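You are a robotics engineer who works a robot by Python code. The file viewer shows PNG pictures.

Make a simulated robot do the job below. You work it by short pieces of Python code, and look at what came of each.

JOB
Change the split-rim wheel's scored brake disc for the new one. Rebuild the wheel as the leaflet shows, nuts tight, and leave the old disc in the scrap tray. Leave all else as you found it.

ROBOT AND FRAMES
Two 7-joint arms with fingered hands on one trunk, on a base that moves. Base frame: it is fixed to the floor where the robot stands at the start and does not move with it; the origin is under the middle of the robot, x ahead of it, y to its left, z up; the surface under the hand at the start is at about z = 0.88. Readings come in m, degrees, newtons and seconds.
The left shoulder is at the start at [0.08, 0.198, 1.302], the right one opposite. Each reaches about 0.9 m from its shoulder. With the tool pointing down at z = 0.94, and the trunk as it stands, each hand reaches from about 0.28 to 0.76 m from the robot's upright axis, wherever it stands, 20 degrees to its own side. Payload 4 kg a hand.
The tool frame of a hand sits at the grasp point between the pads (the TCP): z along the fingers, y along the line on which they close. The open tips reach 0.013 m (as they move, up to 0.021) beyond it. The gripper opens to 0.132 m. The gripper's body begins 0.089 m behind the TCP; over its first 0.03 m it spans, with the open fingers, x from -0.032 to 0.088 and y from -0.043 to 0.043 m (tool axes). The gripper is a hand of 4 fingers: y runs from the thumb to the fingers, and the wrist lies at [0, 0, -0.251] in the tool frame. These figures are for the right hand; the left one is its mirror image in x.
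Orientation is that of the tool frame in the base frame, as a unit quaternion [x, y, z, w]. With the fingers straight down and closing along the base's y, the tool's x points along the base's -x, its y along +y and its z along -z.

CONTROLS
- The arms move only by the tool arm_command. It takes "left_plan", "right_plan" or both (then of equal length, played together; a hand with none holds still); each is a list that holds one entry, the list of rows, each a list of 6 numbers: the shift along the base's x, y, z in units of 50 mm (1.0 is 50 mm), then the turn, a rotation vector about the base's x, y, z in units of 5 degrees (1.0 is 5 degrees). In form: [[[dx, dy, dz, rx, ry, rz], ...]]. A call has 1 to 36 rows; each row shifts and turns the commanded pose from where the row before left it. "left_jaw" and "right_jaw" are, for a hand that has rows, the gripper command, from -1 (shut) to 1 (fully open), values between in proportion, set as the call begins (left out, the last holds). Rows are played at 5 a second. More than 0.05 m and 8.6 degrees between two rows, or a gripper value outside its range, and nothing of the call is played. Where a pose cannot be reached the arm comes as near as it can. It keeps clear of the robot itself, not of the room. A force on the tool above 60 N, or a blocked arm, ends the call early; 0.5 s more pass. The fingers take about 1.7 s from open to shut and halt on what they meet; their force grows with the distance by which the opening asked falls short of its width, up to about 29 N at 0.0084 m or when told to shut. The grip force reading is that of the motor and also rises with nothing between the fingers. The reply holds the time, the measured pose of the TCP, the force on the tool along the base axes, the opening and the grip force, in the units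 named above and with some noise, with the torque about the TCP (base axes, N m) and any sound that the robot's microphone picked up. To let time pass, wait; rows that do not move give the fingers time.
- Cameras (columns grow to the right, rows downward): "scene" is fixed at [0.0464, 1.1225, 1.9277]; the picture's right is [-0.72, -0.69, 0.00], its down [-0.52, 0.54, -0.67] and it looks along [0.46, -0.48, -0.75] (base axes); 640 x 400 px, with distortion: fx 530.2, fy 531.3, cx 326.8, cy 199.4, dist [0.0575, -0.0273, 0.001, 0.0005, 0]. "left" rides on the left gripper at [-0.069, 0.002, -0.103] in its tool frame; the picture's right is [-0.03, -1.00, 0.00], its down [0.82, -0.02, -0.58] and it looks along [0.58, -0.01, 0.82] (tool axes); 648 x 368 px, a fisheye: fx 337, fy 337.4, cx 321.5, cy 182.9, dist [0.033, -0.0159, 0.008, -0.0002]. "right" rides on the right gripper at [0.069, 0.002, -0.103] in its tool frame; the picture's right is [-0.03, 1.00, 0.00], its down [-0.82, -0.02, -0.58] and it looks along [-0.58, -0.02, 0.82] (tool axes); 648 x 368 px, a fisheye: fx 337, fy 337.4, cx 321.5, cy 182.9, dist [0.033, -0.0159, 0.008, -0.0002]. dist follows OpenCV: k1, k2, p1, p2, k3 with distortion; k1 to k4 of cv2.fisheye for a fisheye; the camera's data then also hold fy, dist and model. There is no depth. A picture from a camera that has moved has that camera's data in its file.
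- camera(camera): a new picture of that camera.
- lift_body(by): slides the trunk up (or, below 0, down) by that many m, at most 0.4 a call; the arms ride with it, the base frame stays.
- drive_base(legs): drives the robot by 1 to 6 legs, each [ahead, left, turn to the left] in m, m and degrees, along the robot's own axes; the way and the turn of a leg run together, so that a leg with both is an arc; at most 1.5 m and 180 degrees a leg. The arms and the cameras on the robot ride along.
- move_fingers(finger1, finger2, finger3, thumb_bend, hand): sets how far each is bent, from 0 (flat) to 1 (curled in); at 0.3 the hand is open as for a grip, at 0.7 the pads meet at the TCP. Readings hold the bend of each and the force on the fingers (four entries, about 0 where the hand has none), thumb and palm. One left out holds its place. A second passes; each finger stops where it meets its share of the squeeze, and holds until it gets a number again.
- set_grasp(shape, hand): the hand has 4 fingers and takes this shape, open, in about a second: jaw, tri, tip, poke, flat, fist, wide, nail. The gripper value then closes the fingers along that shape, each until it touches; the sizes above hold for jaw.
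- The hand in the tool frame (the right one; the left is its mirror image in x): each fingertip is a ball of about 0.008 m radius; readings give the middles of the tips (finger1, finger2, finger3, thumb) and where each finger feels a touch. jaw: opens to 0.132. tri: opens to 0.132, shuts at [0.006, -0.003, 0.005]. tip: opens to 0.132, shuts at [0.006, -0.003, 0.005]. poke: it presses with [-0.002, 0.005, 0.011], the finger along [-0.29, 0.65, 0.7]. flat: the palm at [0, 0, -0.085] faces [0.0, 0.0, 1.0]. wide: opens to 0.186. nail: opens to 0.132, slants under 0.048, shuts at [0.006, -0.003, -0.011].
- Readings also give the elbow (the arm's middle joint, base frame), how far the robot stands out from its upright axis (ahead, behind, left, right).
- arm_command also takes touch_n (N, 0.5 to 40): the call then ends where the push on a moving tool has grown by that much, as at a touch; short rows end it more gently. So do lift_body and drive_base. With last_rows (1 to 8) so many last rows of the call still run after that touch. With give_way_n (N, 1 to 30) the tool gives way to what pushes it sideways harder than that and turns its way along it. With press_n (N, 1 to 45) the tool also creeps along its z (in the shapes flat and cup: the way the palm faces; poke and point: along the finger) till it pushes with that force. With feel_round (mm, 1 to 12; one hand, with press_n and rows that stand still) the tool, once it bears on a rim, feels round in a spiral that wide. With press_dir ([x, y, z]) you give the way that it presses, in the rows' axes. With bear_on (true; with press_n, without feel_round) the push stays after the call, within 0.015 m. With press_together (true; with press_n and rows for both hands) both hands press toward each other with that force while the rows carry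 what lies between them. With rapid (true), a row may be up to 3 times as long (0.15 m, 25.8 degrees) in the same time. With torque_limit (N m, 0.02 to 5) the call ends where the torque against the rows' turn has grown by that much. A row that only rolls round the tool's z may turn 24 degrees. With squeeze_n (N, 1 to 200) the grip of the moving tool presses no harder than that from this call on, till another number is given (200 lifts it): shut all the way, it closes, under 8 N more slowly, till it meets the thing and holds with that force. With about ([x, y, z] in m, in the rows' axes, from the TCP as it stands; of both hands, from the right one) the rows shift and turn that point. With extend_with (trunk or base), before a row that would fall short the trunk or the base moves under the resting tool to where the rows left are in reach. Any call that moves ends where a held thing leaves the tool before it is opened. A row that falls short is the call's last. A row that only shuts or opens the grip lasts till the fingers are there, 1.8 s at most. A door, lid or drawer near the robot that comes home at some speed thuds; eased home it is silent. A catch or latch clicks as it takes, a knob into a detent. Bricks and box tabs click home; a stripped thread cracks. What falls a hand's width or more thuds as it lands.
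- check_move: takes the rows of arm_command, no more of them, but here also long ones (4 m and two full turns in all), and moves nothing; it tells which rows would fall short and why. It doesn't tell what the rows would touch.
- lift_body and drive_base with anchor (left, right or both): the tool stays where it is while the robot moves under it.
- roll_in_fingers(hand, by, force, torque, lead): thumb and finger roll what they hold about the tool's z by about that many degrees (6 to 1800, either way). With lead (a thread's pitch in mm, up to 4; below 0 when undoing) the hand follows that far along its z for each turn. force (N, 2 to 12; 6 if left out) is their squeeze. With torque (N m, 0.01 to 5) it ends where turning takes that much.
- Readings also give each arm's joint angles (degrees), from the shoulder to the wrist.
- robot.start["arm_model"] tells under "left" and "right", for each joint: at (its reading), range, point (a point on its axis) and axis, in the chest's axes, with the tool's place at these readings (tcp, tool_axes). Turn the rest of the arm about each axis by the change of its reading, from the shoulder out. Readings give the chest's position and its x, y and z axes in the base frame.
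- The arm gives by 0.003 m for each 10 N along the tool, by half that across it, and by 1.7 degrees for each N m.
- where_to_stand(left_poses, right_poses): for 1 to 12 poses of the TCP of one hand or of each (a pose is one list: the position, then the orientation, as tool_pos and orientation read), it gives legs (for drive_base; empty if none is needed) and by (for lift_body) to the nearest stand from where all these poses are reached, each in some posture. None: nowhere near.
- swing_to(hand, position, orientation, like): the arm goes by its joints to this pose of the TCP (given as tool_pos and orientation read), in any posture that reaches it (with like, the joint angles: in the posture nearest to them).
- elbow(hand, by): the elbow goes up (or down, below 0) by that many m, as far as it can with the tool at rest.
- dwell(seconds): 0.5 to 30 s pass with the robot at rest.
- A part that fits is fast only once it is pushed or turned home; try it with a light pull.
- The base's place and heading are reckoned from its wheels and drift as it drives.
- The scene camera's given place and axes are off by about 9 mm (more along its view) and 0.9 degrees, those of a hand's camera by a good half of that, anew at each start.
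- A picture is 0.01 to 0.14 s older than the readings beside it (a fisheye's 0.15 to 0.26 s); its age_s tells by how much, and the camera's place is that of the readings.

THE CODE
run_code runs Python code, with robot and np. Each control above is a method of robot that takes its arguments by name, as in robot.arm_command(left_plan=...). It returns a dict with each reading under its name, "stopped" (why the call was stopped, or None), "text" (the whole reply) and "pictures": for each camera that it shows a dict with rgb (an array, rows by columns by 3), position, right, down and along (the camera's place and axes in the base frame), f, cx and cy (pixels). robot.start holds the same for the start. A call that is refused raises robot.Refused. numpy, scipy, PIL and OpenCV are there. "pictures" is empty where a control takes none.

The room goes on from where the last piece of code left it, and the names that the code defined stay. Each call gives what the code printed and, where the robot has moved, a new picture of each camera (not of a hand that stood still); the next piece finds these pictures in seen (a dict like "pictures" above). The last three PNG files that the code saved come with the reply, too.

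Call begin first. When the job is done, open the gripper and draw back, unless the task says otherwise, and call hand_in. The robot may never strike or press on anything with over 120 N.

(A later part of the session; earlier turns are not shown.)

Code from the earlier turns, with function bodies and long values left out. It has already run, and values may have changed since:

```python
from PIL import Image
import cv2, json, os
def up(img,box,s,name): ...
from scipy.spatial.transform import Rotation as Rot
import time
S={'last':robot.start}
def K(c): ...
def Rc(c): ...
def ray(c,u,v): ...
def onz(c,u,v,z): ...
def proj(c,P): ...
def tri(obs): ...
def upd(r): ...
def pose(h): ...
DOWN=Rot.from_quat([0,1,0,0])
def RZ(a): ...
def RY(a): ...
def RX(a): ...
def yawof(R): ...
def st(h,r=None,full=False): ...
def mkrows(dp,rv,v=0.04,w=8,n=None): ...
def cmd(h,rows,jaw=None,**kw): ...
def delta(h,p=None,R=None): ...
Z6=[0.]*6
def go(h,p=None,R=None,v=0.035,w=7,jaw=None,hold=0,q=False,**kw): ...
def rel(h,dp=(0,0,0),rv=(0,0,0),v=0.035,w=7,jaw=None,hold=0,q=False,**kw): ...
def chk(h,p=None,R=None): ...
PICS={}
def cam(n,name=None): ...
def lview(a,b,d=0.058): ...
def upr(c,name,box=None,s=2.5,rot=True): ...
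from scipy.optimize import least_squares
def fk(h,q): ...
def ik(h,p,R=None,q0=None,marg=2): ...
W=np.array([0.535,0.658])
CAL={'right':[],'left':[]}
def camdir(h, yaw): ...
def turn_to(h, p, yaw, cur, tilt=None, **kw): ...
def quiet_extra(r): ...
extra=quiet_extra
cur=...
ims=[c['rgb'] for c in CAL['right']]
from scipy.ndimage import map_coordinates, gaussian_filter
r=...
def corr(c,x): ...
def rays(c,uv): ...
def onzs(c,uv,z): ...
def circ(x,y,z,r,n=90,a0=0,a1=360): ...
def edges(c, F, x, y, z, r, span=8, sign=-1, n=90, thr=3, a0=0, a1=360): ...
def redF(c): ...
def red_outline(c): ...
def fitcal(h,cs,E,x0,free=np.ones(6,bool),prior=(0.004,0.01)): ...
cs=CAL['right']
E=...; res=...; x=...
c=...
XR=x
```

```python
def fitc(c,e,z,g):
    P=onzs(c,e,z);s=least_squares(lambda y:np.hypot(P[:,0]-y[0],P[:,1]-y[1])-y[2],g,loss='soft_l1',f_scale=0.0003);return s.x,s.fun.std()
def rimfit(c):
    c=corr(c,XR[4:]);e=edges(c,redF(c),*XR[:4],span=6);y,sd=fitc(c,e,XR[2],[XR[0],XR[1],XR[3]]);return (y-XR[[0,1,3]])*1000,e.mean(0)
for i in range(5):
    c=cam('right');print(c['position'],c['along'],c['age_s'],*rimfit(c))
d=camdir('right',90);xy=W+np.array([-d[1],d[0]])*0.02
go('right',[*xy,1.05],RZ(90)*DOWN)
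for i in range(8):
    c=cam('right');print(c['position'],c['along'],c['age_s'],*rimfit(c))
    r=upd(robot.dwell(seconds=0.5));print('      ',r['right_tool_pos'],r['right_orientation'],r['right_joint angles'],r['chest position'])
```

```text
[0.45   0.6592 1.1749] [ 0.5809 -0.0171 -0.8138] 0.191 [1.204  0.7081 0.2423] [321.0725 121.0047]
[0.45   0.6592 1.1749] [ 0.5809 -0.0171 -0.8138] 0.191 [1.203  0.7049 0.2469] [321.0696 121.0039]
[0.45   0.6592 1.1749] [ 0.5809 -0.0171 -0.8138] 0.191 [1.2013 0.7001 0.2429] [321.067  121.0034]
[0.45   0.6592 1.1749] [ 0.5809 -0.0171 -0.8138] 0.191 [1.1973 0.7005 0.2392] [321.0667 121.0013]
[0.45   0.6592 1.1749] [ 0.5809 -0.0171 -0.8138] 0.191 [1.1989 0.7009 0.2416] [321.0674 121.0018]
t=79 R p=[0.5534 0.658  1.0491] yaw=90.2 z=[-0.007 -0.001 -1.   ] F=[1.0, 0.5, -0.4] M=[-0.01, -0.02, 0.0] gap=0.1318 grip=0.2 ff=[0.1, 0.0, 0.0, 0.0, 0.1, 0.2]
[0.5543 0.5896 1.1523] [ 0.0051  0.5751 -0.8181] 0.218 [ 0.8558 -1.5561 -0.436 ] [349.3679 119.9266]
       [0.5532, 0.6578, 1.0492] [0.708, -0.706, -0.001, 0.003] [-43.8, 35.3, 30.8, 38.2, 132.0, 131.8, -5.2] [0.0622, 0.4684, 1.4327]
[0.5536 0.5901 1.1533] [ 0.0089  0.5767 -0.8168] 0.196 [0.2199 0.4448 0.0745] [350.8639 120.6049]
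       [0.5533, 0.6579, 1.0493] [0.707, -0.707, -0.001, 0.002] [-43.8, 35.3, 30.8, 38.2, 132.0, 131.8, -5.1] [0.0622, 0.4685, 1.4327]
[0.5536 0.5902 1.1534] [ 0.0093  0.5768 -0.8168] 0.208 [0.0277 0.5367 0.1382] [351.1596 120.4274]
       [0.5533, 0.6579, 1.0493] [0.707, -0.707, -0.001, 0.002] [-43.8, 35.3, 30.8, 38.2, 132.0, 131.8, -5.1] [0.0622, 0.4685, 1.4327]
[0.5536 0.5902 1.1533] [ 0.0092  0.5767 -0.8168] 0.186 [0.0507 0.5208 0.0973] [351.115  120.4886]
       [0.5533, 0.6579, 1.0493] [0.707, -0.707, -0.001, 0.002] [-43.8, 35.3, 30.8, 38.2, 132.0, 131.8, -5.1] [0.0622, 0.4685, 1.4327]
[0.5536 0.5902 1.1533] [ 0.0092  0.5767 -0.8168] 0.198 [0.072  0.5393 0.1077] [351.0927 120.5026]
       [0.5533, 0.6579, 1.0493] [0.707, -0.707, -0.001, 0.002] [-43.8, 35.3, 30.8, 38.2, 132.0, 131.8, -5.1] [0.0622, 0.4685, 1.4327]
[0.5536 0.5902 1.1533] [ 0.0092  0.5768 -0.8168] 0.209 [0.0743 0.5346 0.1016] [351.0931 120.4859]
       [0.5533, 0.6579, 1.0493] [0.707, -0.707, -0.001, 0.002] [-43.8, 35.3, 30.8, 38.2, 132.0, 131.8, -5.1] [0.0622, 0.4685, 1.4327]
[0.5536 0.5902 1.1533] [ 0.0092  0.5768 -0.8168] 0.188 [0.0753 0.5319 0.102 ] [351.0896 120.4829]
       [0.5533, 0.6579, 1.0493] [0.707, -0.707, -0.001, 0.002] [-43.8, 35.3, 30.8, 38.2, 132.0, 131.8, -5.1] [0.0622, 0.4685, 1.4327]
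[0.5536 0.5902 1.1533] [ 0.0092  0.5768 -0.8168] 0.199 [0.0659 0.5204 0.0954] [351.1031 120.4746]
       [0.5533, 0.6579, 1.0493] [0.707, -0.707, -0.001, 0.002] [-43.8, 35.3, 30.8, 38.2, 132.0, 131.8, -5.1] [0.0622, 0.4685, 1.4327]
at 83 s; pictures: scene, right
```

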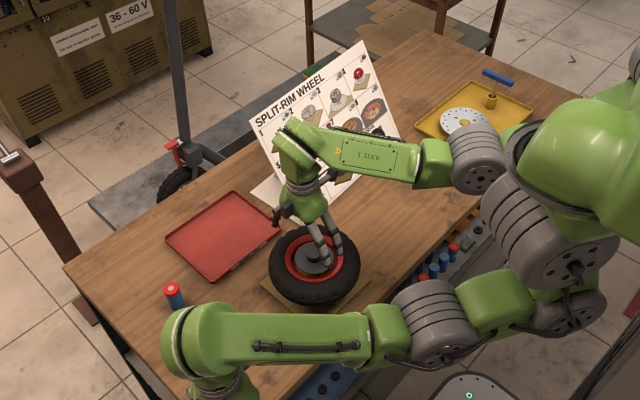

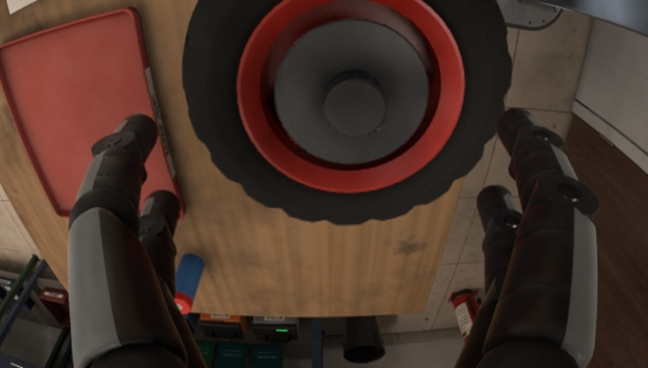

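```python
def settle(s=1.2): return upd(robot.dwell(seconds=s))
def snap(h,name=None,s=1.2):
    if s: settle(s)
    return cam(h,name)
P0=np.array([0.52,0.655,1.06])
go('right',P0,DOWN,q=True)
for d in [(0.02,0,0),(-0.02,0,0),(0,0.02,0),(0,-0.02,0),(0,0,0.02),(0,0,-0.02),(0.02,0,0),(0,0,0.02)]:
    rel('right',d,q=True);rel('right',-np.array(d),q=True);c=snap('right')
    r=S['last'];print(d,r['right_tool_pos'],r['right_orientation'],c['position'],*rimfit(c),r['right_joint angles'])
```

```text
(0.02, 0, 0) [0.5229, 0.656, 1.0602] [-0.001, 1.0, 0.001, 0.001] [0.4537 0.6568 1.165 ] [ 1.6999 -0.6458  0.1321] [321.5519 122.7298] [-46.1, 31.0, 26.2, 55.7, 120.0, 147.8, 75.4]
(-0.02, 0, 0) [0.5214, 0.6563, 1.0621] [-0.001, 1.0, 0.001, 0.001] [0.4522 0.6584 1.167 ] [-0.0677 -0.0599  0.2958] [320.0551 122.5608] [-46.1, 31.3, 26.0, 55.8, 119.8, 148.0, 75.2]
(0, 0.02, 0) [0.5222, 0.6544, 1.0626] [-0.001, 1.0, 0.001, 0.002] [0.4537 0.6575 1.1653] [ 0.8908 -0.3639 -0.0614] [321.3108 122.2045] [-46.0, 31.2, 25.8, 56.1, 119.6, 148.2, 75.0]
(0, -0.02, 0) [0.5215, 0.6557, 1.0624] [-0.001, 1.0, 0.001, 0.002] [0.4515 0.6585 1.1664] [-0.6369  0.5176 -0.0843] [320.1724 122.9738] [-46.1, 31.3, 25.7, 56.2, 119.3, 148.6, 74.7]
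(0, 0, 0.02) [0.5193, 0.6555, 1.0617] [-0.001, 1.0, 0.001, 0.002] [0.4518 0.6583 1.1664] [1.0747 0.0635 0.0933] [320.2193 124.3118] [-46.2, 31.2, 25.5, 56.7, 119.1, 148.8, 74.6]
(0, 0, -0.02) [0.5196, 0.6565, 1.0615] [-0.001, 1.0, 0.001, 0.002] [0.4505 0.6595 1.1651] [0.2426 0.7958 0.1135] [318.4691 126.339 ] [-46.3, 31.4, 24.8, 57.0, 119.2, 148.7, 74.8]
(0.02, 0, 0) [0.5182, 0.6561, 1.0622] [-0.001, 1.0, 0.001, 0.002] [0.4494 0.6566 1.1672] [-0.4592 -1.7768  0.1997] [322.1045 125.9823] [-46.2, 31.2, 25.3, 57.2, 118.5, 149.5, 74.1]
(0, 0, 0.02) [0.5198, 0.6539, 1.0631] [-0.001, 1.0, 0.001, 0.002] [0.4512 0.6575 1.1672] [1.4208 0.2547 0.1693] [321.6104 124.6789] [-46.2, 31.2, 25.0, 57.6, 118.3, 149.8, 73.8]
at 108 s; pictures: scene, right
```

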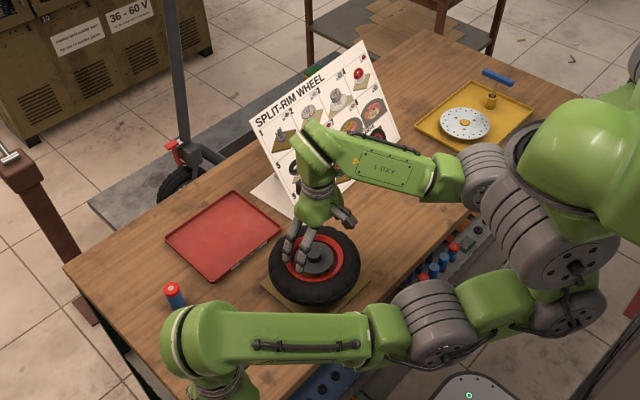

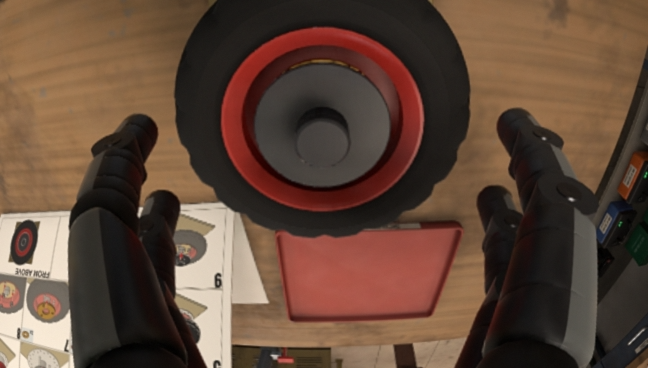

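```python
def snap(h,name=None,s=1.2):
    if s: settle(s)
    c=dict(cam(h)); r=S['last']; c['h']=h
    c['tp']=np.array(r[h+'_tool_pos'],float);c['tR']=Rot.from_quat(r[h+'_orientation']);c['tips']=np.array(r[h+'_fingertips'])
    PAIRS[h].append((c['tp'],c['tR'],np.array(c['position']),Rot.from_matrix(Rc(c))))
    if name: PICS[name]=c
    return c
PAIRS={'left':[],'right':[]}
rng=np.random.default_rng(1)
CAL2={'right':[],'left':[]}
t0=time.time();cur=0
for yaw in [0,-20,-40,-60,-80,-90,-70,-30,0,0,20,40,60,80,100,120,140,160,180,200,220,230,210,180,150,120,90,60,30,0,0,0,0,0]:
    d=camdir('right',yaw);xy=XR[:2]+d*rng.uniform(0.012,0.03)+np.array([-d[1],d[0]])*rng.uniform(-.02,.02)
    z=rng.uniform(1.04,1.08)
    T=Rot.from_rotvec(np.radians([rng.uniform(-12,22),rng.uniform(-22,8),0]))
    r=go('right',[*xy,z],T*RZ(yaw)*DOWN,q=True)
    CAL2['right'].append(snap('right'))
print(time.time()-t0)
def nominal(h):
    a=np.array([R.inv().apply(p-tp) for tp,R,p,Q in PAIRS[h]]);q=Rot.concatenate([R.inv()*Q for tp,R,p,Q in PAIRS[h]]);m=q.mean()
    return a.mean(0),m,a.std(0),np.degrees((q*m.inv()).as_rotvec().std(0))
print(nominal('right'),nominal('right')[1].as_matrix())
```

```text
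187.31173133850098
(array([ 0.0692,  0.002 , -0.1038]), Rotation.from_matrix(array([[-0.0255, -0.8158, -0.5777],
                            [ 0.9997, -0.0207, -0.0149],
                            [ 0.0002, -0.5779,  0.8161]])), array([0.0011, 0.0009, 0.0009]), array([0.0796, 0.076 , 0.0808])) [[-0.0255 -0.8158 -0.5777]
 [ 0.9997 -0.0207 -0.0149]
 [ 0.0002 -0.5779  0.8161]]
at 199 s; pictures: scene, right
```

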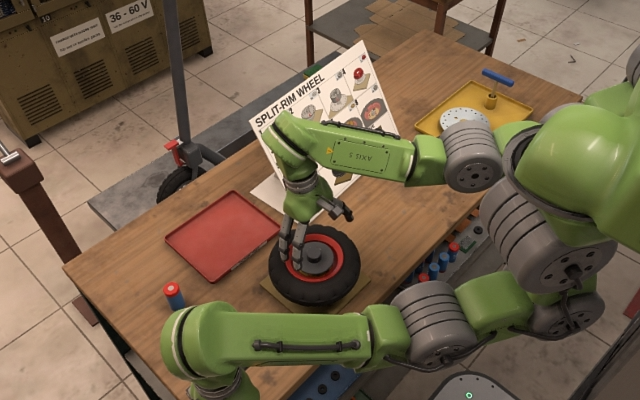

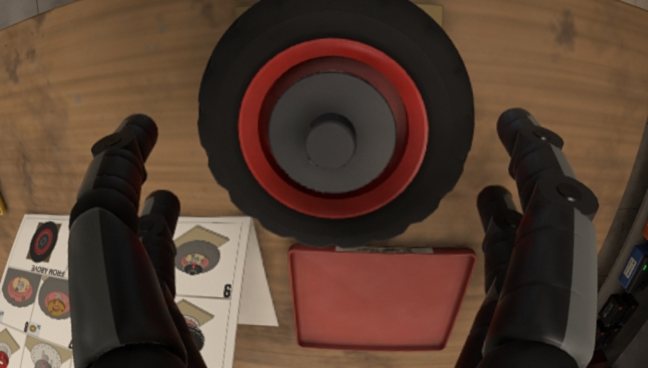

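```python
NOM={'right':nominal('right')[:2]}
MOUNT={}
def fuse(c):
    a,Q=NOM[c['h']];R2=Rot.from_matrix(Rc(c))*Q.inv();R=Rot.concatenate([c['tR'],R2]).mean()
    return 0.5*(c['tp']+np.array(c['position'])-R.apply(a)),R
def withpose(c,p,R,mount):
    a,Q=mount;d=dict(c);d['position']=p+R.apply(a);d['right'],d['down'],d['along']=(R*Q).as_matrix().T;d['P']=p;d['R']=R;return d
def mnt(h,x):
    a,Q=NOM[h];return a+x[:3],Q*Rot.from_rotvec(x[3:6])
def unit_rays(c,uv):
    d=dict(c);d['right'],d['down'],d['along']=np.eye(3);return rays(d,uv)
def bundle(h,cs,E,x0,fixrim=None):
    FP=[fuse(c) for c in cs];U=[unit_rays(c,e) for c,e in zip(cs,E)]
    def view(i,x,dv):
        a,Q=mnt(h,x[4:10]);p,R=FP[i];R=Rot.from_rotvec(dv[3:])*R
        o=p+dv[:3]+R.apply(a);d=(R*Q).apply(U[i]);P=o+d*((x[2]-o[2])/d[:,2])[:,None]
        return (np.hypot(P[:,0]-x[0],P[:,1]-x[1])-x[3])/0.0004
    sg=np.r_[[0.0006]*3,[0.001]*3]
    # marginalise the per-view errors linearly
    Wt=[]
    for i in range(len(cs)):
        r0=view(i,x0,np.zeros(6));J=np.array([(view(i,x0,np.eye(6)[k]*1e-5)-r0)/1e-5*sg[k] for k in range(6)]).T
        C=np.eye(len(r0))+J@J.T;w,V=np.linalg.eigh(C);Wt.append(V@np.diag(w**-.5)@V.T)
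    def f(x):
        res=[Wt[i]@view(i,x,np.zeros(6)) for i in range(len(cs))]
        res+=[x[4:7]/0.004,x[7:]/0.01]
        if fixrim is not None: res.append((x[:4]-fixrim)/np.array([.002,.002,.0003,.00005]))
        return np.concatenate(res)
    s=least_squares(f,x0,x_scale=0.001,diff_step=None)
    return s.x,np.sqrt(np.diag(np.linalg.inv(s.jac.T@s.jac)))
cs=CAL2['right'];x=np.r_[XR[:4],NOM['right'][1].apply(XR[4:7]),XR[7:]]
for it in range(2):
    E=[edges(withpose(c,*fuse(c),mnt('right',x[4:])),redF(c),*x[:4],span=5) for c in cs]
    x,sd=bundle('right',cs,E,x);print(x.round(5),(sd*1000).round(2))
XB=x;MOUNT['right']=mnt('right',x[4:])
def cal(c): return withpose(c,*fuse(c),MOUNT[c['h']])
out=[]
for c,e in zip(cs,E):
    y,s_=fitc(cal(c),e,x[2],x[[0,1,3]]);out.append(np.r_[yawof(c['tR']),len(e),(y-x[[0,1,3]])*1000,s_*1000])
out=np.array(out);print(out.round(2));print(out.std(0))
```

```text
[ 0.5405  0.6527  0.9836  0.0619 -0.0002 -0.0028  0.0008  0.0066  0.002  -0.0052] [0.12 0.12 0.64 0.37 0.55 0.3  0.8  0.68 1.58 1.65]
[ 0.5405  0.6527  0.9836  0.0619 -0.0002 -0.0028  0.0009  0.0066  0.0019 -0.0051] [0.12 0.12 0.64 0.37 0.55 0.3  0.8  0.68 1.58 1.65]
[[   0.12   90.     -0.26   -0.08    0.12    0.1 ]
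 [ -19.96   74.      0.84    0.56    0.06    0.09]
 [ -40.11   90.     -0.23   -0.02   -0.02    0.08]
 [ -59.91   90.      0.81    0.52    0.      0.08]
 [ -80.16   90.     -0.19    0.53   -0.28    0.07]
 [ -90.     90.     -0.14    0.11   -0.04    0.09]
 [ -69.62   90.      0.03   -0.      0.03    0.07]
 [ -30.28   90.      0.53   -0.34   -0.1     0.09]
 [   0.34   90.     -0.39   -0.02    0.1     0.08]
 [  -0.34   90.      0.52    0.82    0.1     0.08]
 [  20.42   84.      1.09   -0.05    0.29    0.09]
 [  39.63   66.      0.71    0.17    0.02    0.07]
 [  60.05   86.     -0.25   -0.14    0.11    0.09]
 [  79.91   75.     -0.58    0.33   -0.16    0.08]
 [ 100.32   90.      0.39   -0.29   -0.14    0.09]
 [ 119.82   68.      0.35   -0.39    0.06    0.09]
 [ 140.08   90.     -0.01    0.22   -0.25    0.09]
 [ 160.07   90.     -0.81    0.47    0.31    0.06]
 [ 179.88   90.     -0.56   -0.09   -0.      0.08]
 [-159.96   90.     -0.07   -0.16   -0.14    0.08]
 [-140.11   90.      0.23    0.1     0.09    0.08]
 [-129.92   90.     -1.03    0.08    0.23    0.07]
 [-150.11   90.      0.07   -0.37   -0.05    0.08]
 [-179.77   90.      0.47    0.14    0.21    0.07]
 [ 149.89   90.      0.63    0.45   -0.03    0.08]
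 [ 120.11   90.     -0.43   -0.31    0.01    0.07]
 [  90.25   72.     -0.49   -0.59    0.09    0.09]
 [  59.69   77.     -0.15   -0.7    -0.      0.08]
 [  30.03   90.      0.66   -0.31   -0.03    0.08]
 [   0.23   79.     -0.18   -0.24   -0.04    0.09]
 [   0.     90.     -1.09    0.2    -0.14    0.09]
 [  -0.11   90.     -0.73    0.68   -0.21    0.08]
 [   0.     90.      0.46   -0.31    0.07    0.08]
 [  -0.23   90.      0.08   -0.36   -0.12    0.08]]
[94.7383  7.1075  0.5472  0.3662  0.1382  0.0086]
at 199 s; pictures: none, as the robot has not moved
```

```python
W=XB[:2].copy();ZR=XB[2];RR=XB[3]
def shift(c,d):
    e=dict(c);e['position']=c['position']+d
    if 'P' in c: e['P']=c['P']+d
    return e
def register(c,e,x,y,z,r):
    d=rays(c,e)
    def f(t):
        o=c['position']+t;P=o+d*((z-o[2])/d[:,2])[:,None];return (np.hypot(P[:,0]-x,P[:,1]-y)-r)*1000
    s=least_squares(f,np.zeros(3),loss='soft_l1',f_scale=0.2,x_scale=0.001);return shift(c,s.x),s.x,np.median(np.abs(s.fun))
REG=[register(cal(c),e,*XB[:4])[0] for c,e in zip(cs,E)]
def gray(c): return c['rgb'].astype(float).mean(2)
def overlay(c,curves,name,box=None,s=4,gain=1.0,pts=None,gamma=1.0):
    box=box or (0,0,c['rgb'].shape[1],c['rgb'].shape[0]);box=[int(b) for b in box]
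    a=(255*(np.clip(c['rgb'].astype(float)*gain,0,255)/255)**gamma).astype(np.uint8)
    im=np.array(Image.fromarray(a).crop(box).resize((int((box[2]-box[0])*s),int((box[3]-box[1])*s)),Image.BICUBIC))
    cols=[(0,255,0),(0,255,255),(255,255,0),(255,0,255),(80,160,255),(255,255,255)]
    for k,P in enumerate(curves):
        for u,v in proj(c,P): cv2.circle(im,(int(round((u+.5-box[0])*s-.5)),int(round((v+.5-box[1])*s-.5))),1,cols[k%6],-1)
    if pts is not None:
        for u,v in pts: cv2.circle(im,(int(round((u+.5-box[0])*s-.5)),int(round((v+.5-box[1])*s-.5))),1,(255,0,0),-1)
    if name: Image.fromarray(im).save(name)
    return im
def mfit(cs,Ff,g,span=5,sign=-1,thr=2,it=3,far=None,fix=(),n=90):
    g=np.array(g,float)
    for k in range(it):
        E=[]
        for c in cs:
            if far is None: a0,a1=0,360
            else:
                a=np.degrees(np.arctan2(g[1]-c['position'][1],g[0]-c['position'][0]));a0,a1=a+far[0],a+far[1]
            E.append(edges(c,Ff(c),*g,span=span if k==0 else min(span,3),sign=sign,thr=thr,a0=a0,a1=a1,n=n))
        D=[(c['position'],rays(c,e)) for c,e in zip(cs,E) if len(e)]
        fr=[i for i in range(4) if i not in fix]
        def f(y):
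            x=g.copy();x[fr]=y;o=[]
            for p,d in D:
                P=p+d*((x[2]-p[2])/d[:,2])[:,None];o.append((np.hypot(P[:,0]-x[0],P[:,1]-x[1])-x[3])*1000)
            return np.concatenate(o)
        s=least_squares(f,g[fr],loss='cauchy',f_scale=0.3,x_scale=0.001);g[fr]=s.x
    return g,round(float(np.median(np.abs(s.fun))),3),len(s.fun)
G=lambda c:c['rgb'][...,1].astype(float)
cap=mfit(REG,G,[*W,0.980,0.0415],span=8);print('cap',cap)
knob=mfit(REG,G,[*W,1.0,0.0145],span=6,sign=-1,far=(130,230));print('knob',knob)
well=mfit(REG,redF,[*W,0.977,0.050],span=5,sign=1);print('well',well)
ims=[overlay(REG[i],[circ(*cap[0]),circ(*knob[0],40),circ(*well[0]),circ(*W,0.965,0.1)],None,(150,0,500,270),2.6,gain=1.5) for i in (0,5,17,29)]
Image.fromarray(np.vstack([np.hstack(ims[:2]),np.hstack(ims[2:])])).save('a.png')
```

```text
cap (array([0.5406, 0.6527, 0.9832, 0.0411]), 0.158, 2987)
knob (array([0.5416, 0.6527, 1.0008, 0.0152]), 0.207, 2681)
well (array([0.5405, 0.6527, 0.9756, 0.0507]), 0.074, 2959)
at 199 s; pictures: a.png
```

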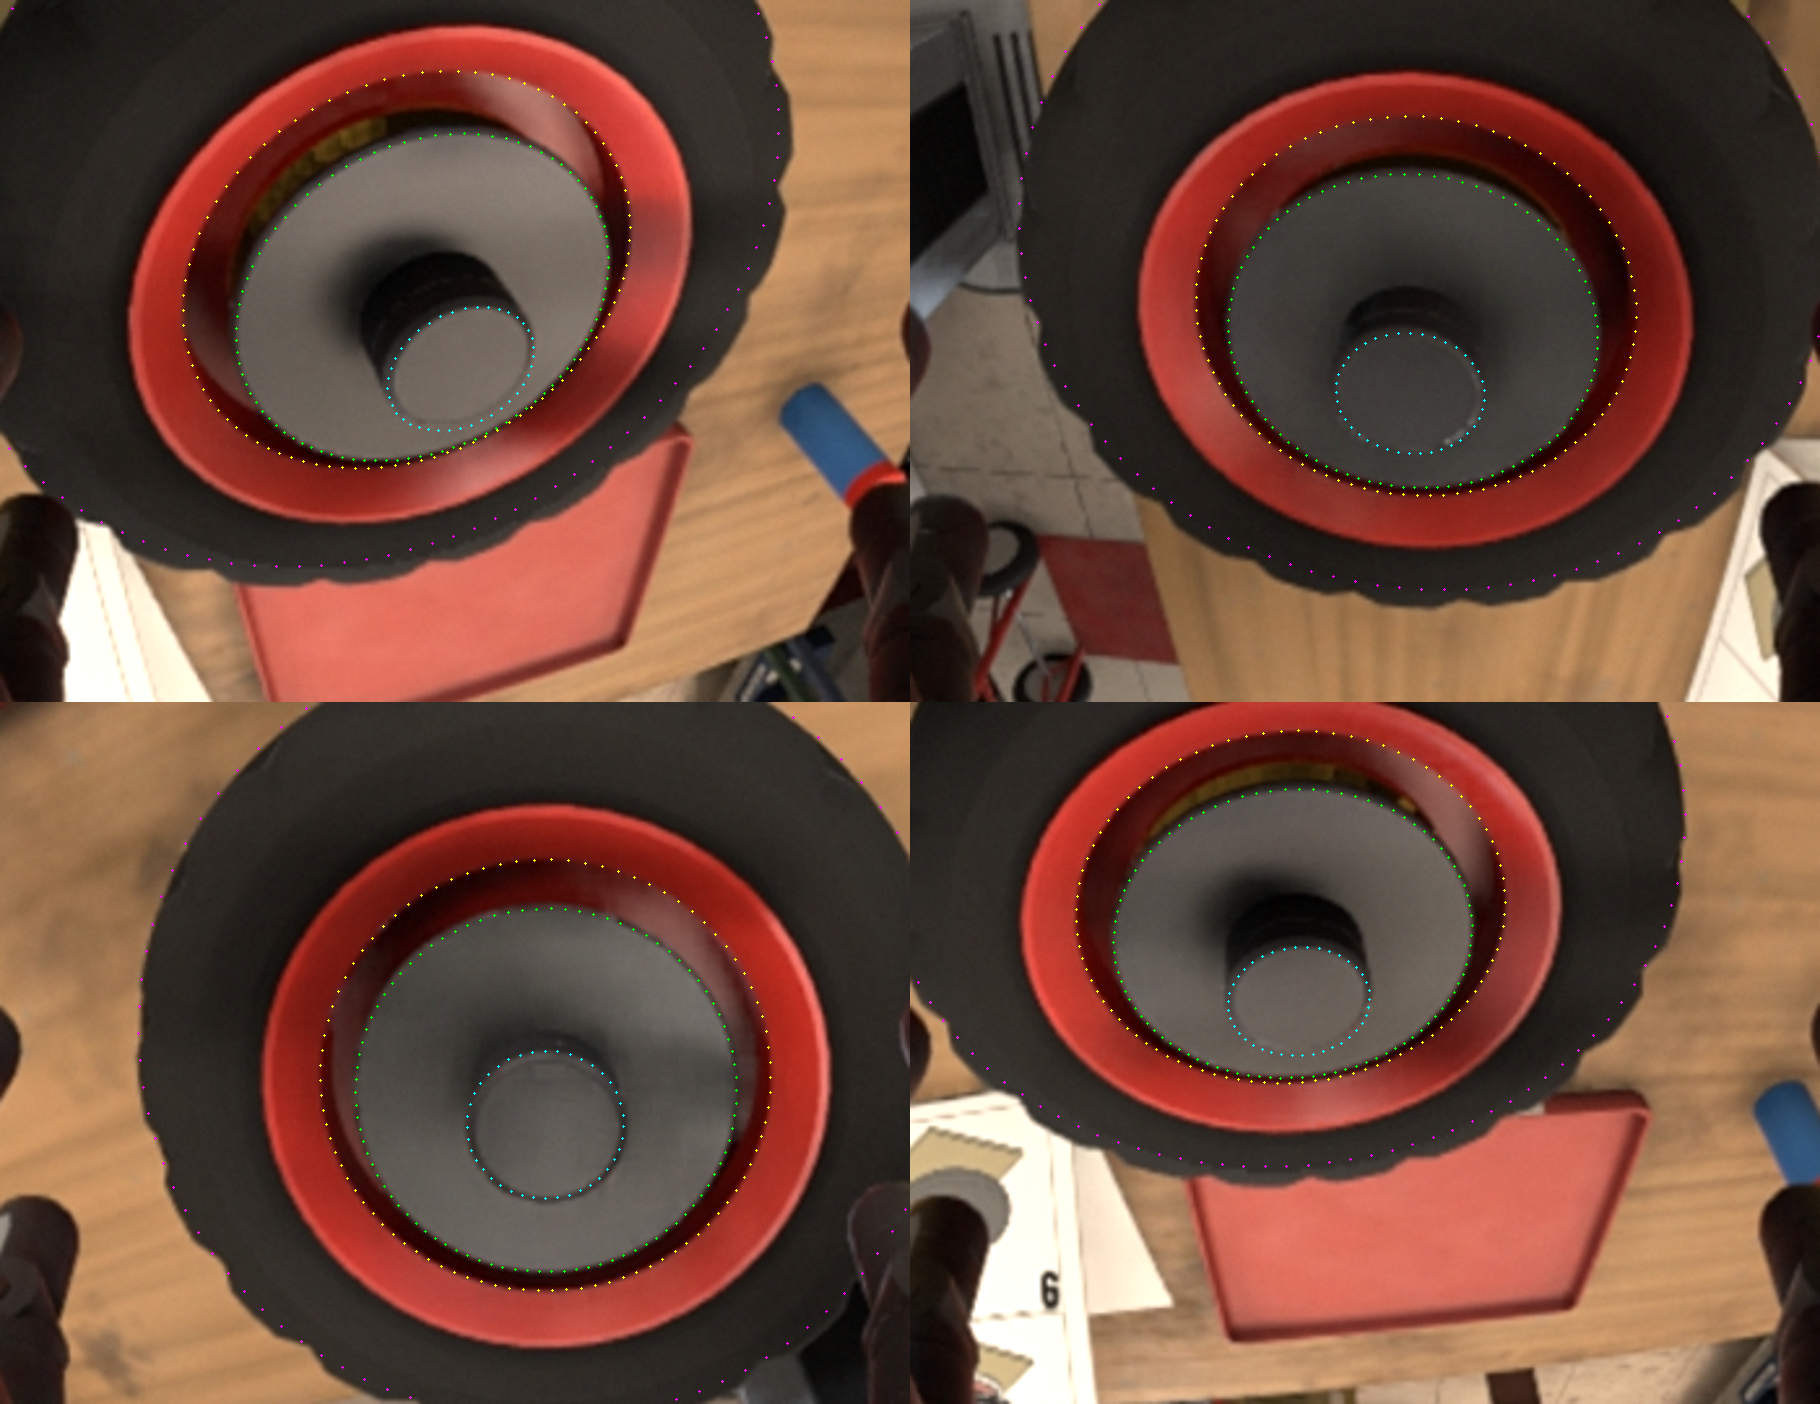

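```python
go('right',[0.50,0.40,1.06],DOWN,q=True)
def jaw(h,v,n=1,**kw):
    r=cmd(h,[Z6]*n,v,**kw);return r
def shape(h,s):
    r=upd(robot.set_grasp(shape=s,hand=h));extra(r);return r
TIPS={};ims=[]
for sh in ['jaw','tri','tip','nail','wide']:
    shape('right',sh);TIPS[sh]=[]
    for v in [1,0.5,0,-0.3,-0.55,-0.75,-1]:
        r=jaw('right',v,2);TIPS[sh].append((v,r['right_finger_gap'],np.array(r['right_fingertips'])))
        print(sh,v,r['right_finger_gap'],r['right_fingertips'],r['right_bend'])
        if v==-0.55: ims.append(snap('right',s=0.5)['rgb'])
shape('right','jaw')
ims.append(snap('right',s=0.5)['rgb'])
Image.fromarray(np.vstack([np.hstack(ims[i*2:i*2+2]) for i in range(3)])).save('a.png')
```

```text
jaw 1 0.1318 [[0.0182, 0.074, 0.0042], [-0.0181, 0.0741, 0.0046], [-0.0188, -0.0737, 0.0056], [0.0181, -0.0747, 0.0043]] [0.3, 0.3, 0.3, 0.3]
jaw 0.5 0.098 [[0.0181, 0.0572, 0.0044], [-0.0182, 0.0569, 0.0049], [-0.0185, -0.057, 0.0048], [0.0178, -0.0567, 0.0049]] [0.4, 0.4, 0.4, 0.41]
jaw 0 0.065 [[0.0182, 0.041, 0.0055], [-0.0177, 0.0406, 0.0047], [-0.0183, -0.0414, 0.0048], [0.0173, -0.0401, 0.0049]] [0.5, 0.5, 0.5, 0.5]
jaw -0.3 0.0456 [[0.0177, 0.0311, 0.0045], [-0.0182, 0.032, 0.0053], [-0.0186, -0.0314, 0.0049], [0.0182, -0.0309, 0.0049]] [0.56, 0.56, 0.56, 0.56]
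jaw -0.55 0.0292 [[0.0173, 0.023, 0.0054], [-0.0185, 0.0224, 0.0054], [-0.018, -0.023, 0.0048], [0.0179, -0.0226, 0.0048]] [0.61, 0.61, 0.61, 0.61]
jaw -0.75 0.0159 [[0.0178, 0.0163, 0.005], [-0.0179, 0.0146, 0.0042], [-0.0183, -0.0163, 0.0041], [0.0183, -0.0162, 0.0051]] [0.66, 0.66, 0.66, 0.65]
jaw -1 0.0 [[0.0176, 0.0063, 0.0051], [-0.0175, 0.004, 0.0045], [-0.0174, -0.0052, 0.0038], [0.0189, -0.0026, 0.0043]] [0.71, 0.72, 0.72, 0.7]
tri 1 0.1312 [[0.0181, 0.0738, 0.0053], [-0.0181, 0.0742, 0.0048], [-0.0176, -0.0741, 0.0052], [0.0177, -0.0737, 0.0053]] [0.3, 0.3, 0.3, 0.3]
tri 0.5 0.0923 [[0.018, 0.0556, 0.0047], [-0.0181, 0.0568, 0.005], [-0.0184, -0.0562, 0.0046], [0.0181, -0.0569, 0.0048]] [0.41, 0.41, 0.41, 0.42]
tri 0 0.0654 [[0.0183, 0.0408, 0.005], [-0.0186, 0.0401, 0.0048], [-0.0179, -0.0404, 0.0049], [0.0179, -0.0416, 0.005]] [0.5, 0.5, 0.5, 0.5]
tri -0.3 0.0436 [[0.0179, 0.0305, 0.0051], [-0.0178, 0.0298, 0.0049], [-0.0174, -0.0296, 0.0042], [0.0178, -0.0312, 0.0062]] [0.56, 0.56, 0.56, 0.57]
tri -0.55 0.0288 [[0.018, 0.0222, 0.0054], [-0.0178, 0.0231, 0.005], [-0.0175, -0.0225, 0.0051], [0.0178, -0.0228, 0.0054]] [0.61, 0.61, 0.61, 0.61]
tri -0.75 0.0149 [[0.0183, 0.0131, 0.0054], [-0.0179, 0.0141, 0.0049], [-0.0179, -0.0146, 0.0044], [0.0182, -0.0152, 0.0048]] [0.67, 0.67, 0.67, 0.65]
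tri -1 0.0002 [[0.0172, 0.0054, 0.0054], [-0.0182, 0.0068, 0.0038], [-0.0178, -0.0031, 0.0035], [0.0181, -0.0042, 0.0035]] [0.71, 0.71, 0.72, 0.71]
tip 1 0.1313 [[0.0177, 0.0737, 0.0047], [-0.0177, 0.0739, 0.0053], [-0.0171, -0.074, 0.0051], [0.018, -0.0732, 0.0045]] [0.3, 0.3, 0.3, 0.31]
tip 0.5 0.0962 [[0.0179, 0.0571, 0.0053], [-0.0179, 0.0569, 0.0056], [-0.0175, -0.0561, 0.0053], [0.018, -0.0575, 0.0045]] [0.4, 0.4, 0.4, 0.41]
tip 0 0.0647 [[0.0175, 0.0393, 0.0048], [-0.0175, 0.04, 0.0051], [-0.0184, -0.0397, 0.0056], [0.0182, -0.0412, 0.0041]] [0.5, 0.5, 0.5, 0.5]
tip -0.3 0.0466 [[0.0179, 0.0308, 0.0048], [-0.0185, 0.0306, 0.0059], [-0.0182, -0.0314, 0.007], [0.0178, -0.032, 0.0051]] [0.56, 0.56, 0.56, 0.56]
tip -0.55 0.0294 [[0.0178, 0.0211, 0.0052], [-0.0178, 0.0228, 0.0051], [-0.0183, -0.0217, 0.0051], [0.0181, -0.0218, 0.0056]] [0.61, 0.62, 0.62, 0.61]
tip -0.75 0.0162 [[0.018, 0.0152, 0.005], [-0.0183, 0.0154, 0.0043], [-0.0178, -0.0158, 0.005], [0.0182, -0.0156, 0.0048]] [0.66, 0.66, 0.66, 0.65]
tip -1 0.0 [[0.0177, 0.0058, 0.0043], [-0.0172, 0.0045, 0.0036], [-0.0178, -0.0033, 0.0054], [0.0183, -0.0029, 0.0038]] [0.71, 0.71, 0.72, 0.7]
nail 1 0.1313 [[0.0184, 0.0743, 0.0051], [-0.0173, 0.074, 0.005], [-0.018, -0.0745, 0.0041], [0.0176, -0.0737, 0.0049]] [0.3, 0.3, 0.3, 0.3]
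nail 0.5 0.0949 [[0.0182, 0.0562, 0.0041], [-0.0177, 0.0573, 0.005], [-0.0179, -0.0566, 0.0048], [0.0179, -0.0564, 0.0056]] [0.4, 0.4, 0.4, 0.42]
nail 0 0.0661 [[0.0182, 0.0403, 0.0018], [-0.0173, 0.0398, 0.0011], [-0.0174, -0.0394, 0.0012], [0.0178, -0.0403, 0.002]] [0.51, 0.51, 0.51, 0.45]
nail -0.3 0.0468 [[0.0186, 0.03, -0.0109], [-0.0175, 0.0297, -0.0113], [-0.0181, -0.03, -0.0104], [0.0185, -0.0306, -0.0115]] [0.6, 0.6, 0.6, 0.43]
nail -0.55 0.0281 [[0.0182, 0.0218, -0.0125], [-0.0184, 0.0208, -0.0111], [-0.0185, -0.0222, -0.0113], [0.0176, -0.0231, -0.0112]] [0.67, 0.67, 0.67, 0.5]
nail -0.75 0.0164 [[0.0177, 0.0157, -0.0113], [-0.0178, 0.016, -0.011], [-0.0173, -0.0164, -0.0112], [0.0177, -0.0167, -0.0105]] [0.71, 0.71, 0.71, 0.55]
nail -1 0.0001 [[0.0186, 0.0044, -0.0109], [-0.0185, 0.0049, -0.0112], [-0.018, -0.005, -0.0126], [0.0178, -0.0063, -0.0122]] [0.76, 0.76, 0.76, 0.87]
wide 1 0.1862 [[0.0179, 0.1025, -0.0133], [-0.0182, 0.1021, -0.0133], [-0.0174, -0.1027, -0.0125], [0.0183, -0.1009, -0.0133]] [0.02, 0.02, 0.01, 0.0]
wide 0.5 0.1365 [[0.0179, 0.0782, 0.0027], [-0.0181, 0.0768, 0.004], [-0.0178, -0.0769, 0.0037], [0.0179, -0.0775, 0.0029]] [0.27, 0.27, 0.27, 0.24]
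wide 0 0.0924 [[0.018, 0.0551, 0.0047], [-0.0182, 0.0549, 0.0053], [-0.0183, -0.054, 0.0051], [0.0184, -0.0534, 0.005]] [0.42, 0.42, 0.42, 0.42]
wide -0.3 0.0654 [[0.0182, 0.04, 0.0056], [-0.0179, 0.0394, 0.0053], [-0.0185, -0.0396, 0.0058], [0.018, -0.041, 0.0047]] [0.5, 0.5, 0.5, 0.5]
wide -0.55 0.0411 [[0.0177, 0.0295, 0.0055], [-0.0184, 0.0296, 0.0053], [-0.018, -0.0281, 0.0054], [0.0183, -0.0291, 0.0054]] [0.58, 0.58, 0.58, 0.58]
wide -0.75 0.023 [[0.0179, 0.0189, 0.0056], [-0.018, 0.0187, 0.0049], [-0.0188, -0.0192, 0.0048], [0.018, -0.0191, 0.0051]] [0.63, 0.63, 0.63, 0.63]
wide -1 0.0002 [[0.0178, 0.0061, 0.0066], [-0.0177, 0.0059, 0.0047], [-0.018, -0.0039, 0.0049], [0.0177, -0.0046, 0.0048]] [0.71, 0.71, 0.71, 0.7]
at 258 s; pictures: scene, right, a.png
```

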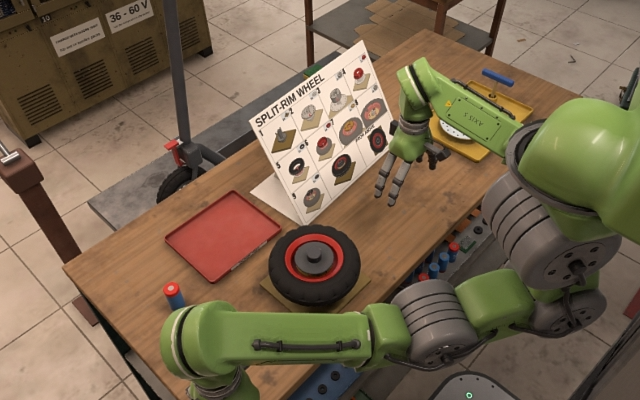

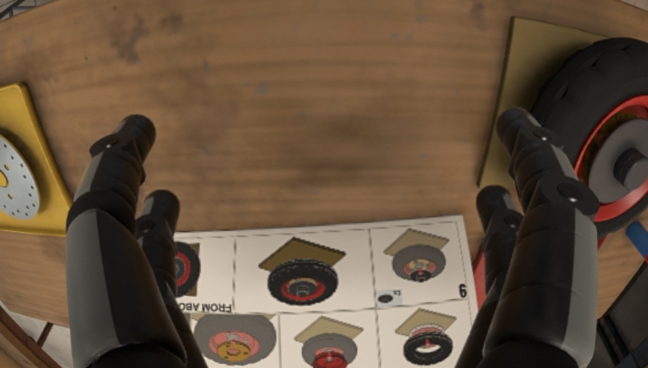

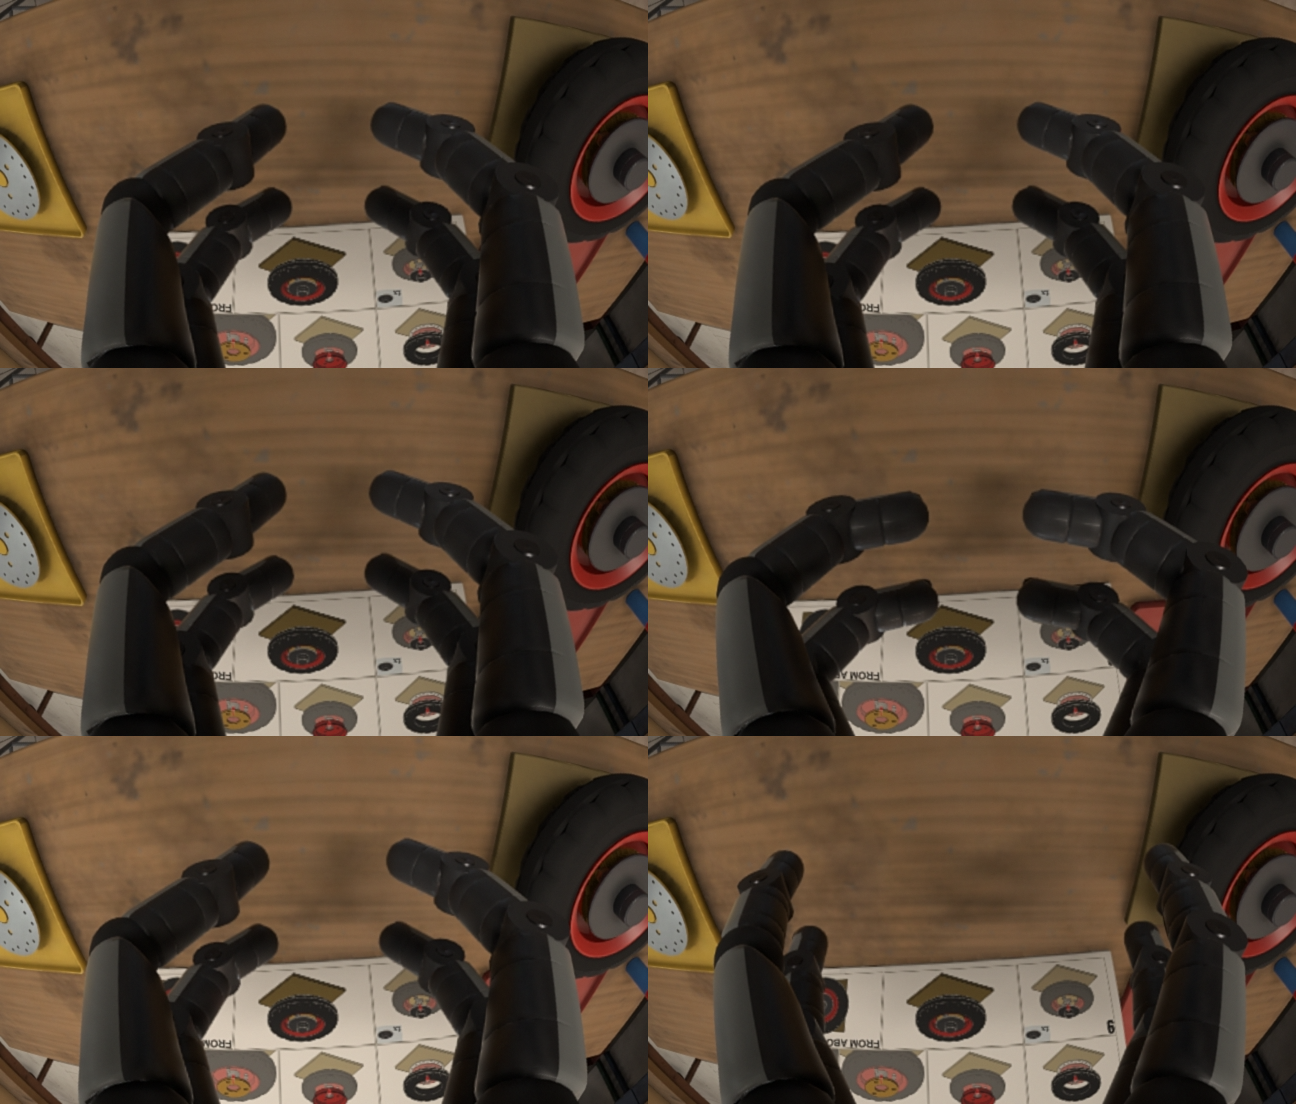

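```python
def gapv(g,full=0.132): return float(np.clip(2*g/full-1,-1,1))
def mforce(h,s=0.6):
    r=settle(s);return np.array(r.get(h+'_mean force',r[h+'_wrist_force']))
def down(h,d,step=0.001,n=2,**kw):
    k=int(np.ceil(abs(d)/step));rows=[[0,0,-d/k/0.05,0,0,0]]*k
    while rows:
        r=cmd(h,rows[:36],touch_n=n,**kw);rows=rows[36:]
        if r['stopped']:break
    st(h);return r
go('right',[0.50,0.30,1.0],DOWN,jaw=gapv(0.07))
go('right',[0.50,0.30,0.905],DOWN)
print(mforce('right'),S['last']['text'][:1500])
r=down('right',0.02,0.0007,2)
f=mforce('right');st('right',full=True);print(f)
c=snap('right',s=0);print(fuse(c)[0])
```

```text
t=260 R p=[0.5027 0.301  1.0007] yaw=0.1 z=[ 0.004 -0.006 -1.   ] F=[-0.8, -1.4, 1.1] M=[0.0, 0.02, -0.01] gap=0.0698 grip=0.1 ff=[0.0, 0.1, 0.0, 0.0, 0.0, 0.1]
t=261 R p=[0.4977 0.3006 0.9065] yaw=0.1 z=[-0.006  0.006 -1.   ] F=[0.4, 0.2, -0.2] M=[0.0, 0.0, 0.0] gap=0.0698 grip=0.0 ff=[0.0, 0.1, 0.0, 0.0, 0.0, 0.0]
[-0.18  0.26 -0.06] clock: 261.3
left_tool_pos: [0.3614, 1.001, 1.1006]
left_orientation: [0.707, 0.707, 0.0, 0.0]
left_wrist_force: [0.4, -0.7, 0.4]
left_mean force: [-0.24, -0.17, 0.1]
left_moment: [0.03, 0.01, -0.03]
left_finger_gap: 0.1321
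left_grip_force: 0.0
left_shape: jaw
left_bend: [0.3, 0.3, 0.3, 0.3]
left_finger forces: [0.0, 0.1, 0.1, 0.0, 0.0, 0.1]
left_fingertips: [[-0.0182, 0.074, 0.0054], [0.0177, 0.0738, 0.0042], [0.0181, -0.0744, 0.0053], [-0.0177, -0.0743, 0.0057]]
left_joint angles: [58.1, -20.1, 90.2, 46.0, 112.2, 157.0, 54.6]
left_elbow: [0.2052, 0.7582, 1.2515]
right_tool_pos: [0.4978, 0.3, 0.9089]
right_orientation: [0.0, 1.0, 0.003, -0.002]
right_wrist_force: [-0.2, 1.3, 0.0]
right_mean force: [-0.18, 0.26, -0.06]
right_moment: [0.0, 0.0, 0.01]
right_finger_gap: 0.0698
right_grip_force: 0.0
right_shape: jaw
right_bend: [0.49, 0.49, 0.49, 0.49]
right_finger forces: [0.0, 0.0, 0.0, 0.0, 0.1, 0.0]
right_fingertips: [[0.0184, 0.042, 0.0047], [-0.0181, 0.0421, 0.0052], [-0.018, -0.0419, 0.0044], [0.0177, -0.0427, 0.0044]]
right_joint angles: [-5.6, -24.5, 58.3, 62.8, 139.8, 119.6, 54.2]
right_elbow: [0.1929, 0.2692, 1.16]
trunk travel left (down, up): [-0.842, -0.003]
robot x, y, heading: [0.0591, 0.4632, -0.7]
stands out: [0.5, 0.275, 0.6, 0.275]
chest position: [0.0624, 0.4657, 1.4327]
chest axes: [[0.9999, -0.0108, -0.0014], [0.0108, 0.9999, -0.0009], [0.0014, 0.0009, 1.0]]
   > stopped in row 21 (right hand): the force on the tool changed by as much as was asked; the commanded pose now lies on the row's line, as far along as the tool got
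t=266 R p=[0.4993 0.2995 0.8958] yaw=0.0 z=[-0.004  0.006 -1.   ] F=[0.3, 0.2, 1.3] M=[0.01, 0.02, -0.01] gap=0.0699 grip=0.0 ff=[0.0, 0.0, 0.0, 0.1, 0.1, 0.0] STOP=stopped in row 21 (right hand): the force on the tool changed by as much as was asked; the commanded pose now lies on the row's line, as far along as the tool got
t=266 R p=[0.5001 0.3    0.8974] yaw=0.0 z=[-0.004  0.006 -1.   ] F=[-0.5, 0.5, 0.8] M=[0.03, 0.0, 0.01] gap=0.0699 grip=0.1 ff=[0.0, 0.1, 0.1, 0.1, 0.0, 0.0] q=[-5.4, -23.2, 56.1, 62.2, 141.1, 117.2, 55.4] elb=[0.1914, 0.2695, 1.1556] tips=[[0.0184, 0.042, 0.0047], [-0.0181, 0.0421, 0.0052], [-0.0176, -0.0434, 0.0057], [0.0177, -0.0427, 0.0044]] bend=[0.49, 0.49, 0.49, 0.49]
[-0.13 -0.07  0.04]
[0.4999 0.2998 0.8977]
at 266 s; pictures: scene, right
```

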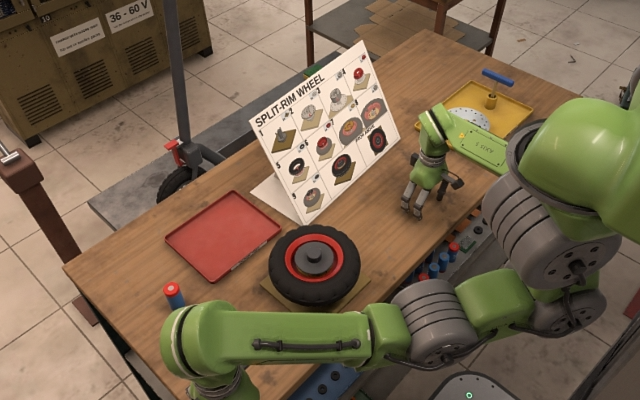

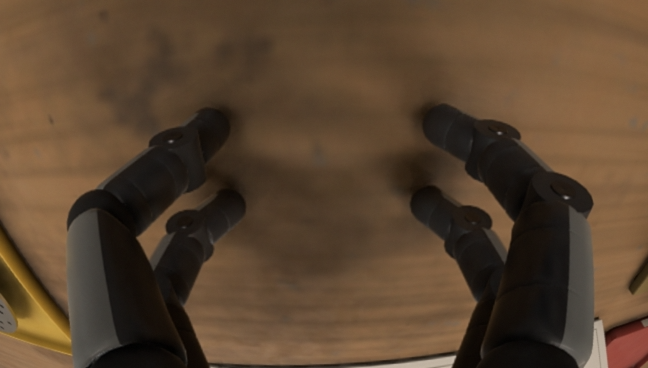

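```python
ZT=0.8832
TR={}
def reset(h):
    p,R=pose(h);TR[h]=dict(p=p,R=R,dp=[],dr=[])
def observe(h,p=None,R=None,w=1):
    if p is None: p,R=pose(h)
    t=TR[h]
    for _ in range(w):
        t['dp'].append(p-t['p']);t['dr'].append((R*t['R'].inv()).as_rotvec())
    t['dp']=t['dp'][-8:];t['dr']=t['dr'][-8:]
def est(h):
    t=TR[h]
    if not t['dp']: return t['p'].copy(),t['R']
    return t['p']+np.mean(t['dp'],0),Rot.from_rotvec(np.mean(t['dr'],0))*t['R']
LOOSE=('press_n','give_way_n','about','extend_with','feel_round')
def integ(h,rows):
    t=TR[h]
    for w in rows:
        t['p']=t['p']+np.array(w[:3])*0.05;t['R']=Rot.from_rotvec(np.radians(np.array(w[3:])*5))*t['R']
def cmd(h,rows,jaw=None,**kw):
    a={h+'_plan':[rows]}
    if jaw is not None: a[h+'_jaw']=float(jaw)
    r=upd(robot.arm_command(**a,**kw)); extra(r)
    if r['stopped'] or any(k in kw for k in LOOSE) or 'out of reach' in r['text']: reset(h)
    else: integ(h,rows)
    return r
def delta(h,p=None,R=None):
    p0,R0=est(h)
    dp=np.zeros(3) if p is None else np.array(p,float)-p0
    rv=np.zeros(3) if R is None else np.degrees((R*R0.inv()).as_rotvec())
    return dp,rv
def snap(h,name=None,s=1.2,obs=True):
    if s: settle(s)
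    c=dict(cam(h)); r=S['last']; c['h']=h
    c['tp']=np.array(r[h+'_tool_pos'],float);c['tR']=Rot.from_quat(r[h+'_orientation']);c['tips']=np.array(r[h+'_fingertips'])
    c['F']=np.array(r.get(h+'_mean force',r[h+'_wrist_force']))
    PAIRS[h].append((c['tp'],c['tR'],np.array(c['position']),Rot.from_matrix(Rc(c))))
    c['raw']=dict(c)
    if h in MOUNT: c=cal(c)
    if obs and s:
        if 'P' in c: observe(h,c['P'],c['R'],2)
        else: observe(h)
    if name: PICS[name]=c
    return c
def goto(h,p,R,n=1,**kw):
    r=go(h,p,R,q=True,**kw)
    for i in range(n):
        if r['stopped']: break
        settle(1.0);observe(h);dp,rv=delta(h,p,R)
        if np.linalg.norm(dp)>0.0002 or np.linalg.norm(rv)>0.1: r=go(h,p,R,q=True)
    st(h);return r
reset('left');reset('right')
rel('right',(0,0,0.16),q=True)
goto('right',[0.52,0.50,1.06],DOWN)
goto('right',[*W,1.03],DOWN,jaw=gapv(0.045))
c=snap('right');print(c['P'],est('right')[0])
def onrim(c):
    e=edges(c,redF(c),*W,ZR,RR,span=6);c2,t,m=register(c,e,*W,ZR,RR);print('reg',(t*1000).round(2),len(e),round(m,3),'TCP',c2['P']);return c2
c=onrim(c)
overlay(c,[circ(*W,ZR,RR),circ(*W,1.002,0.0148,40),c['P']+c['R'].apply(c['tips'])],'a.png',(130,0,520,300),3,gain=1.5);
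```

```text
t=271 R p=[0.5188 0.5001 1.0593] yaw=0.0 z=[ 0.006  0.002 -1.   ] F=[0.0, 0.0, -0.9] M=[-0.01, 0.01, -0.03] gap=0.0699 grip=0.0 ff=[0.0, 0.1, 0.0, 0.1, 0.0, 0.0]
t=275 R p=[0.5406 0.6536 1.029 ] yaw=0.0 z=[ 0.006  0.002 -1.   ] F=[0.5, -0.5, -0.6] M=[0.0, 0.0, 0.01] gap=0.0445 grip=0.1 ff=[0.0, 0.1, 0.0, 0.1, 0.1, 0.0]
[0.5404 0.6531 1.0286] [0.5405 0.6529 1.0293]
reg [-0.46 -0.02 -0.13] 60 0.067 TCP [0.54   0.6531 1.0284]
at 276 s; pictures: scene, right, a.png
```

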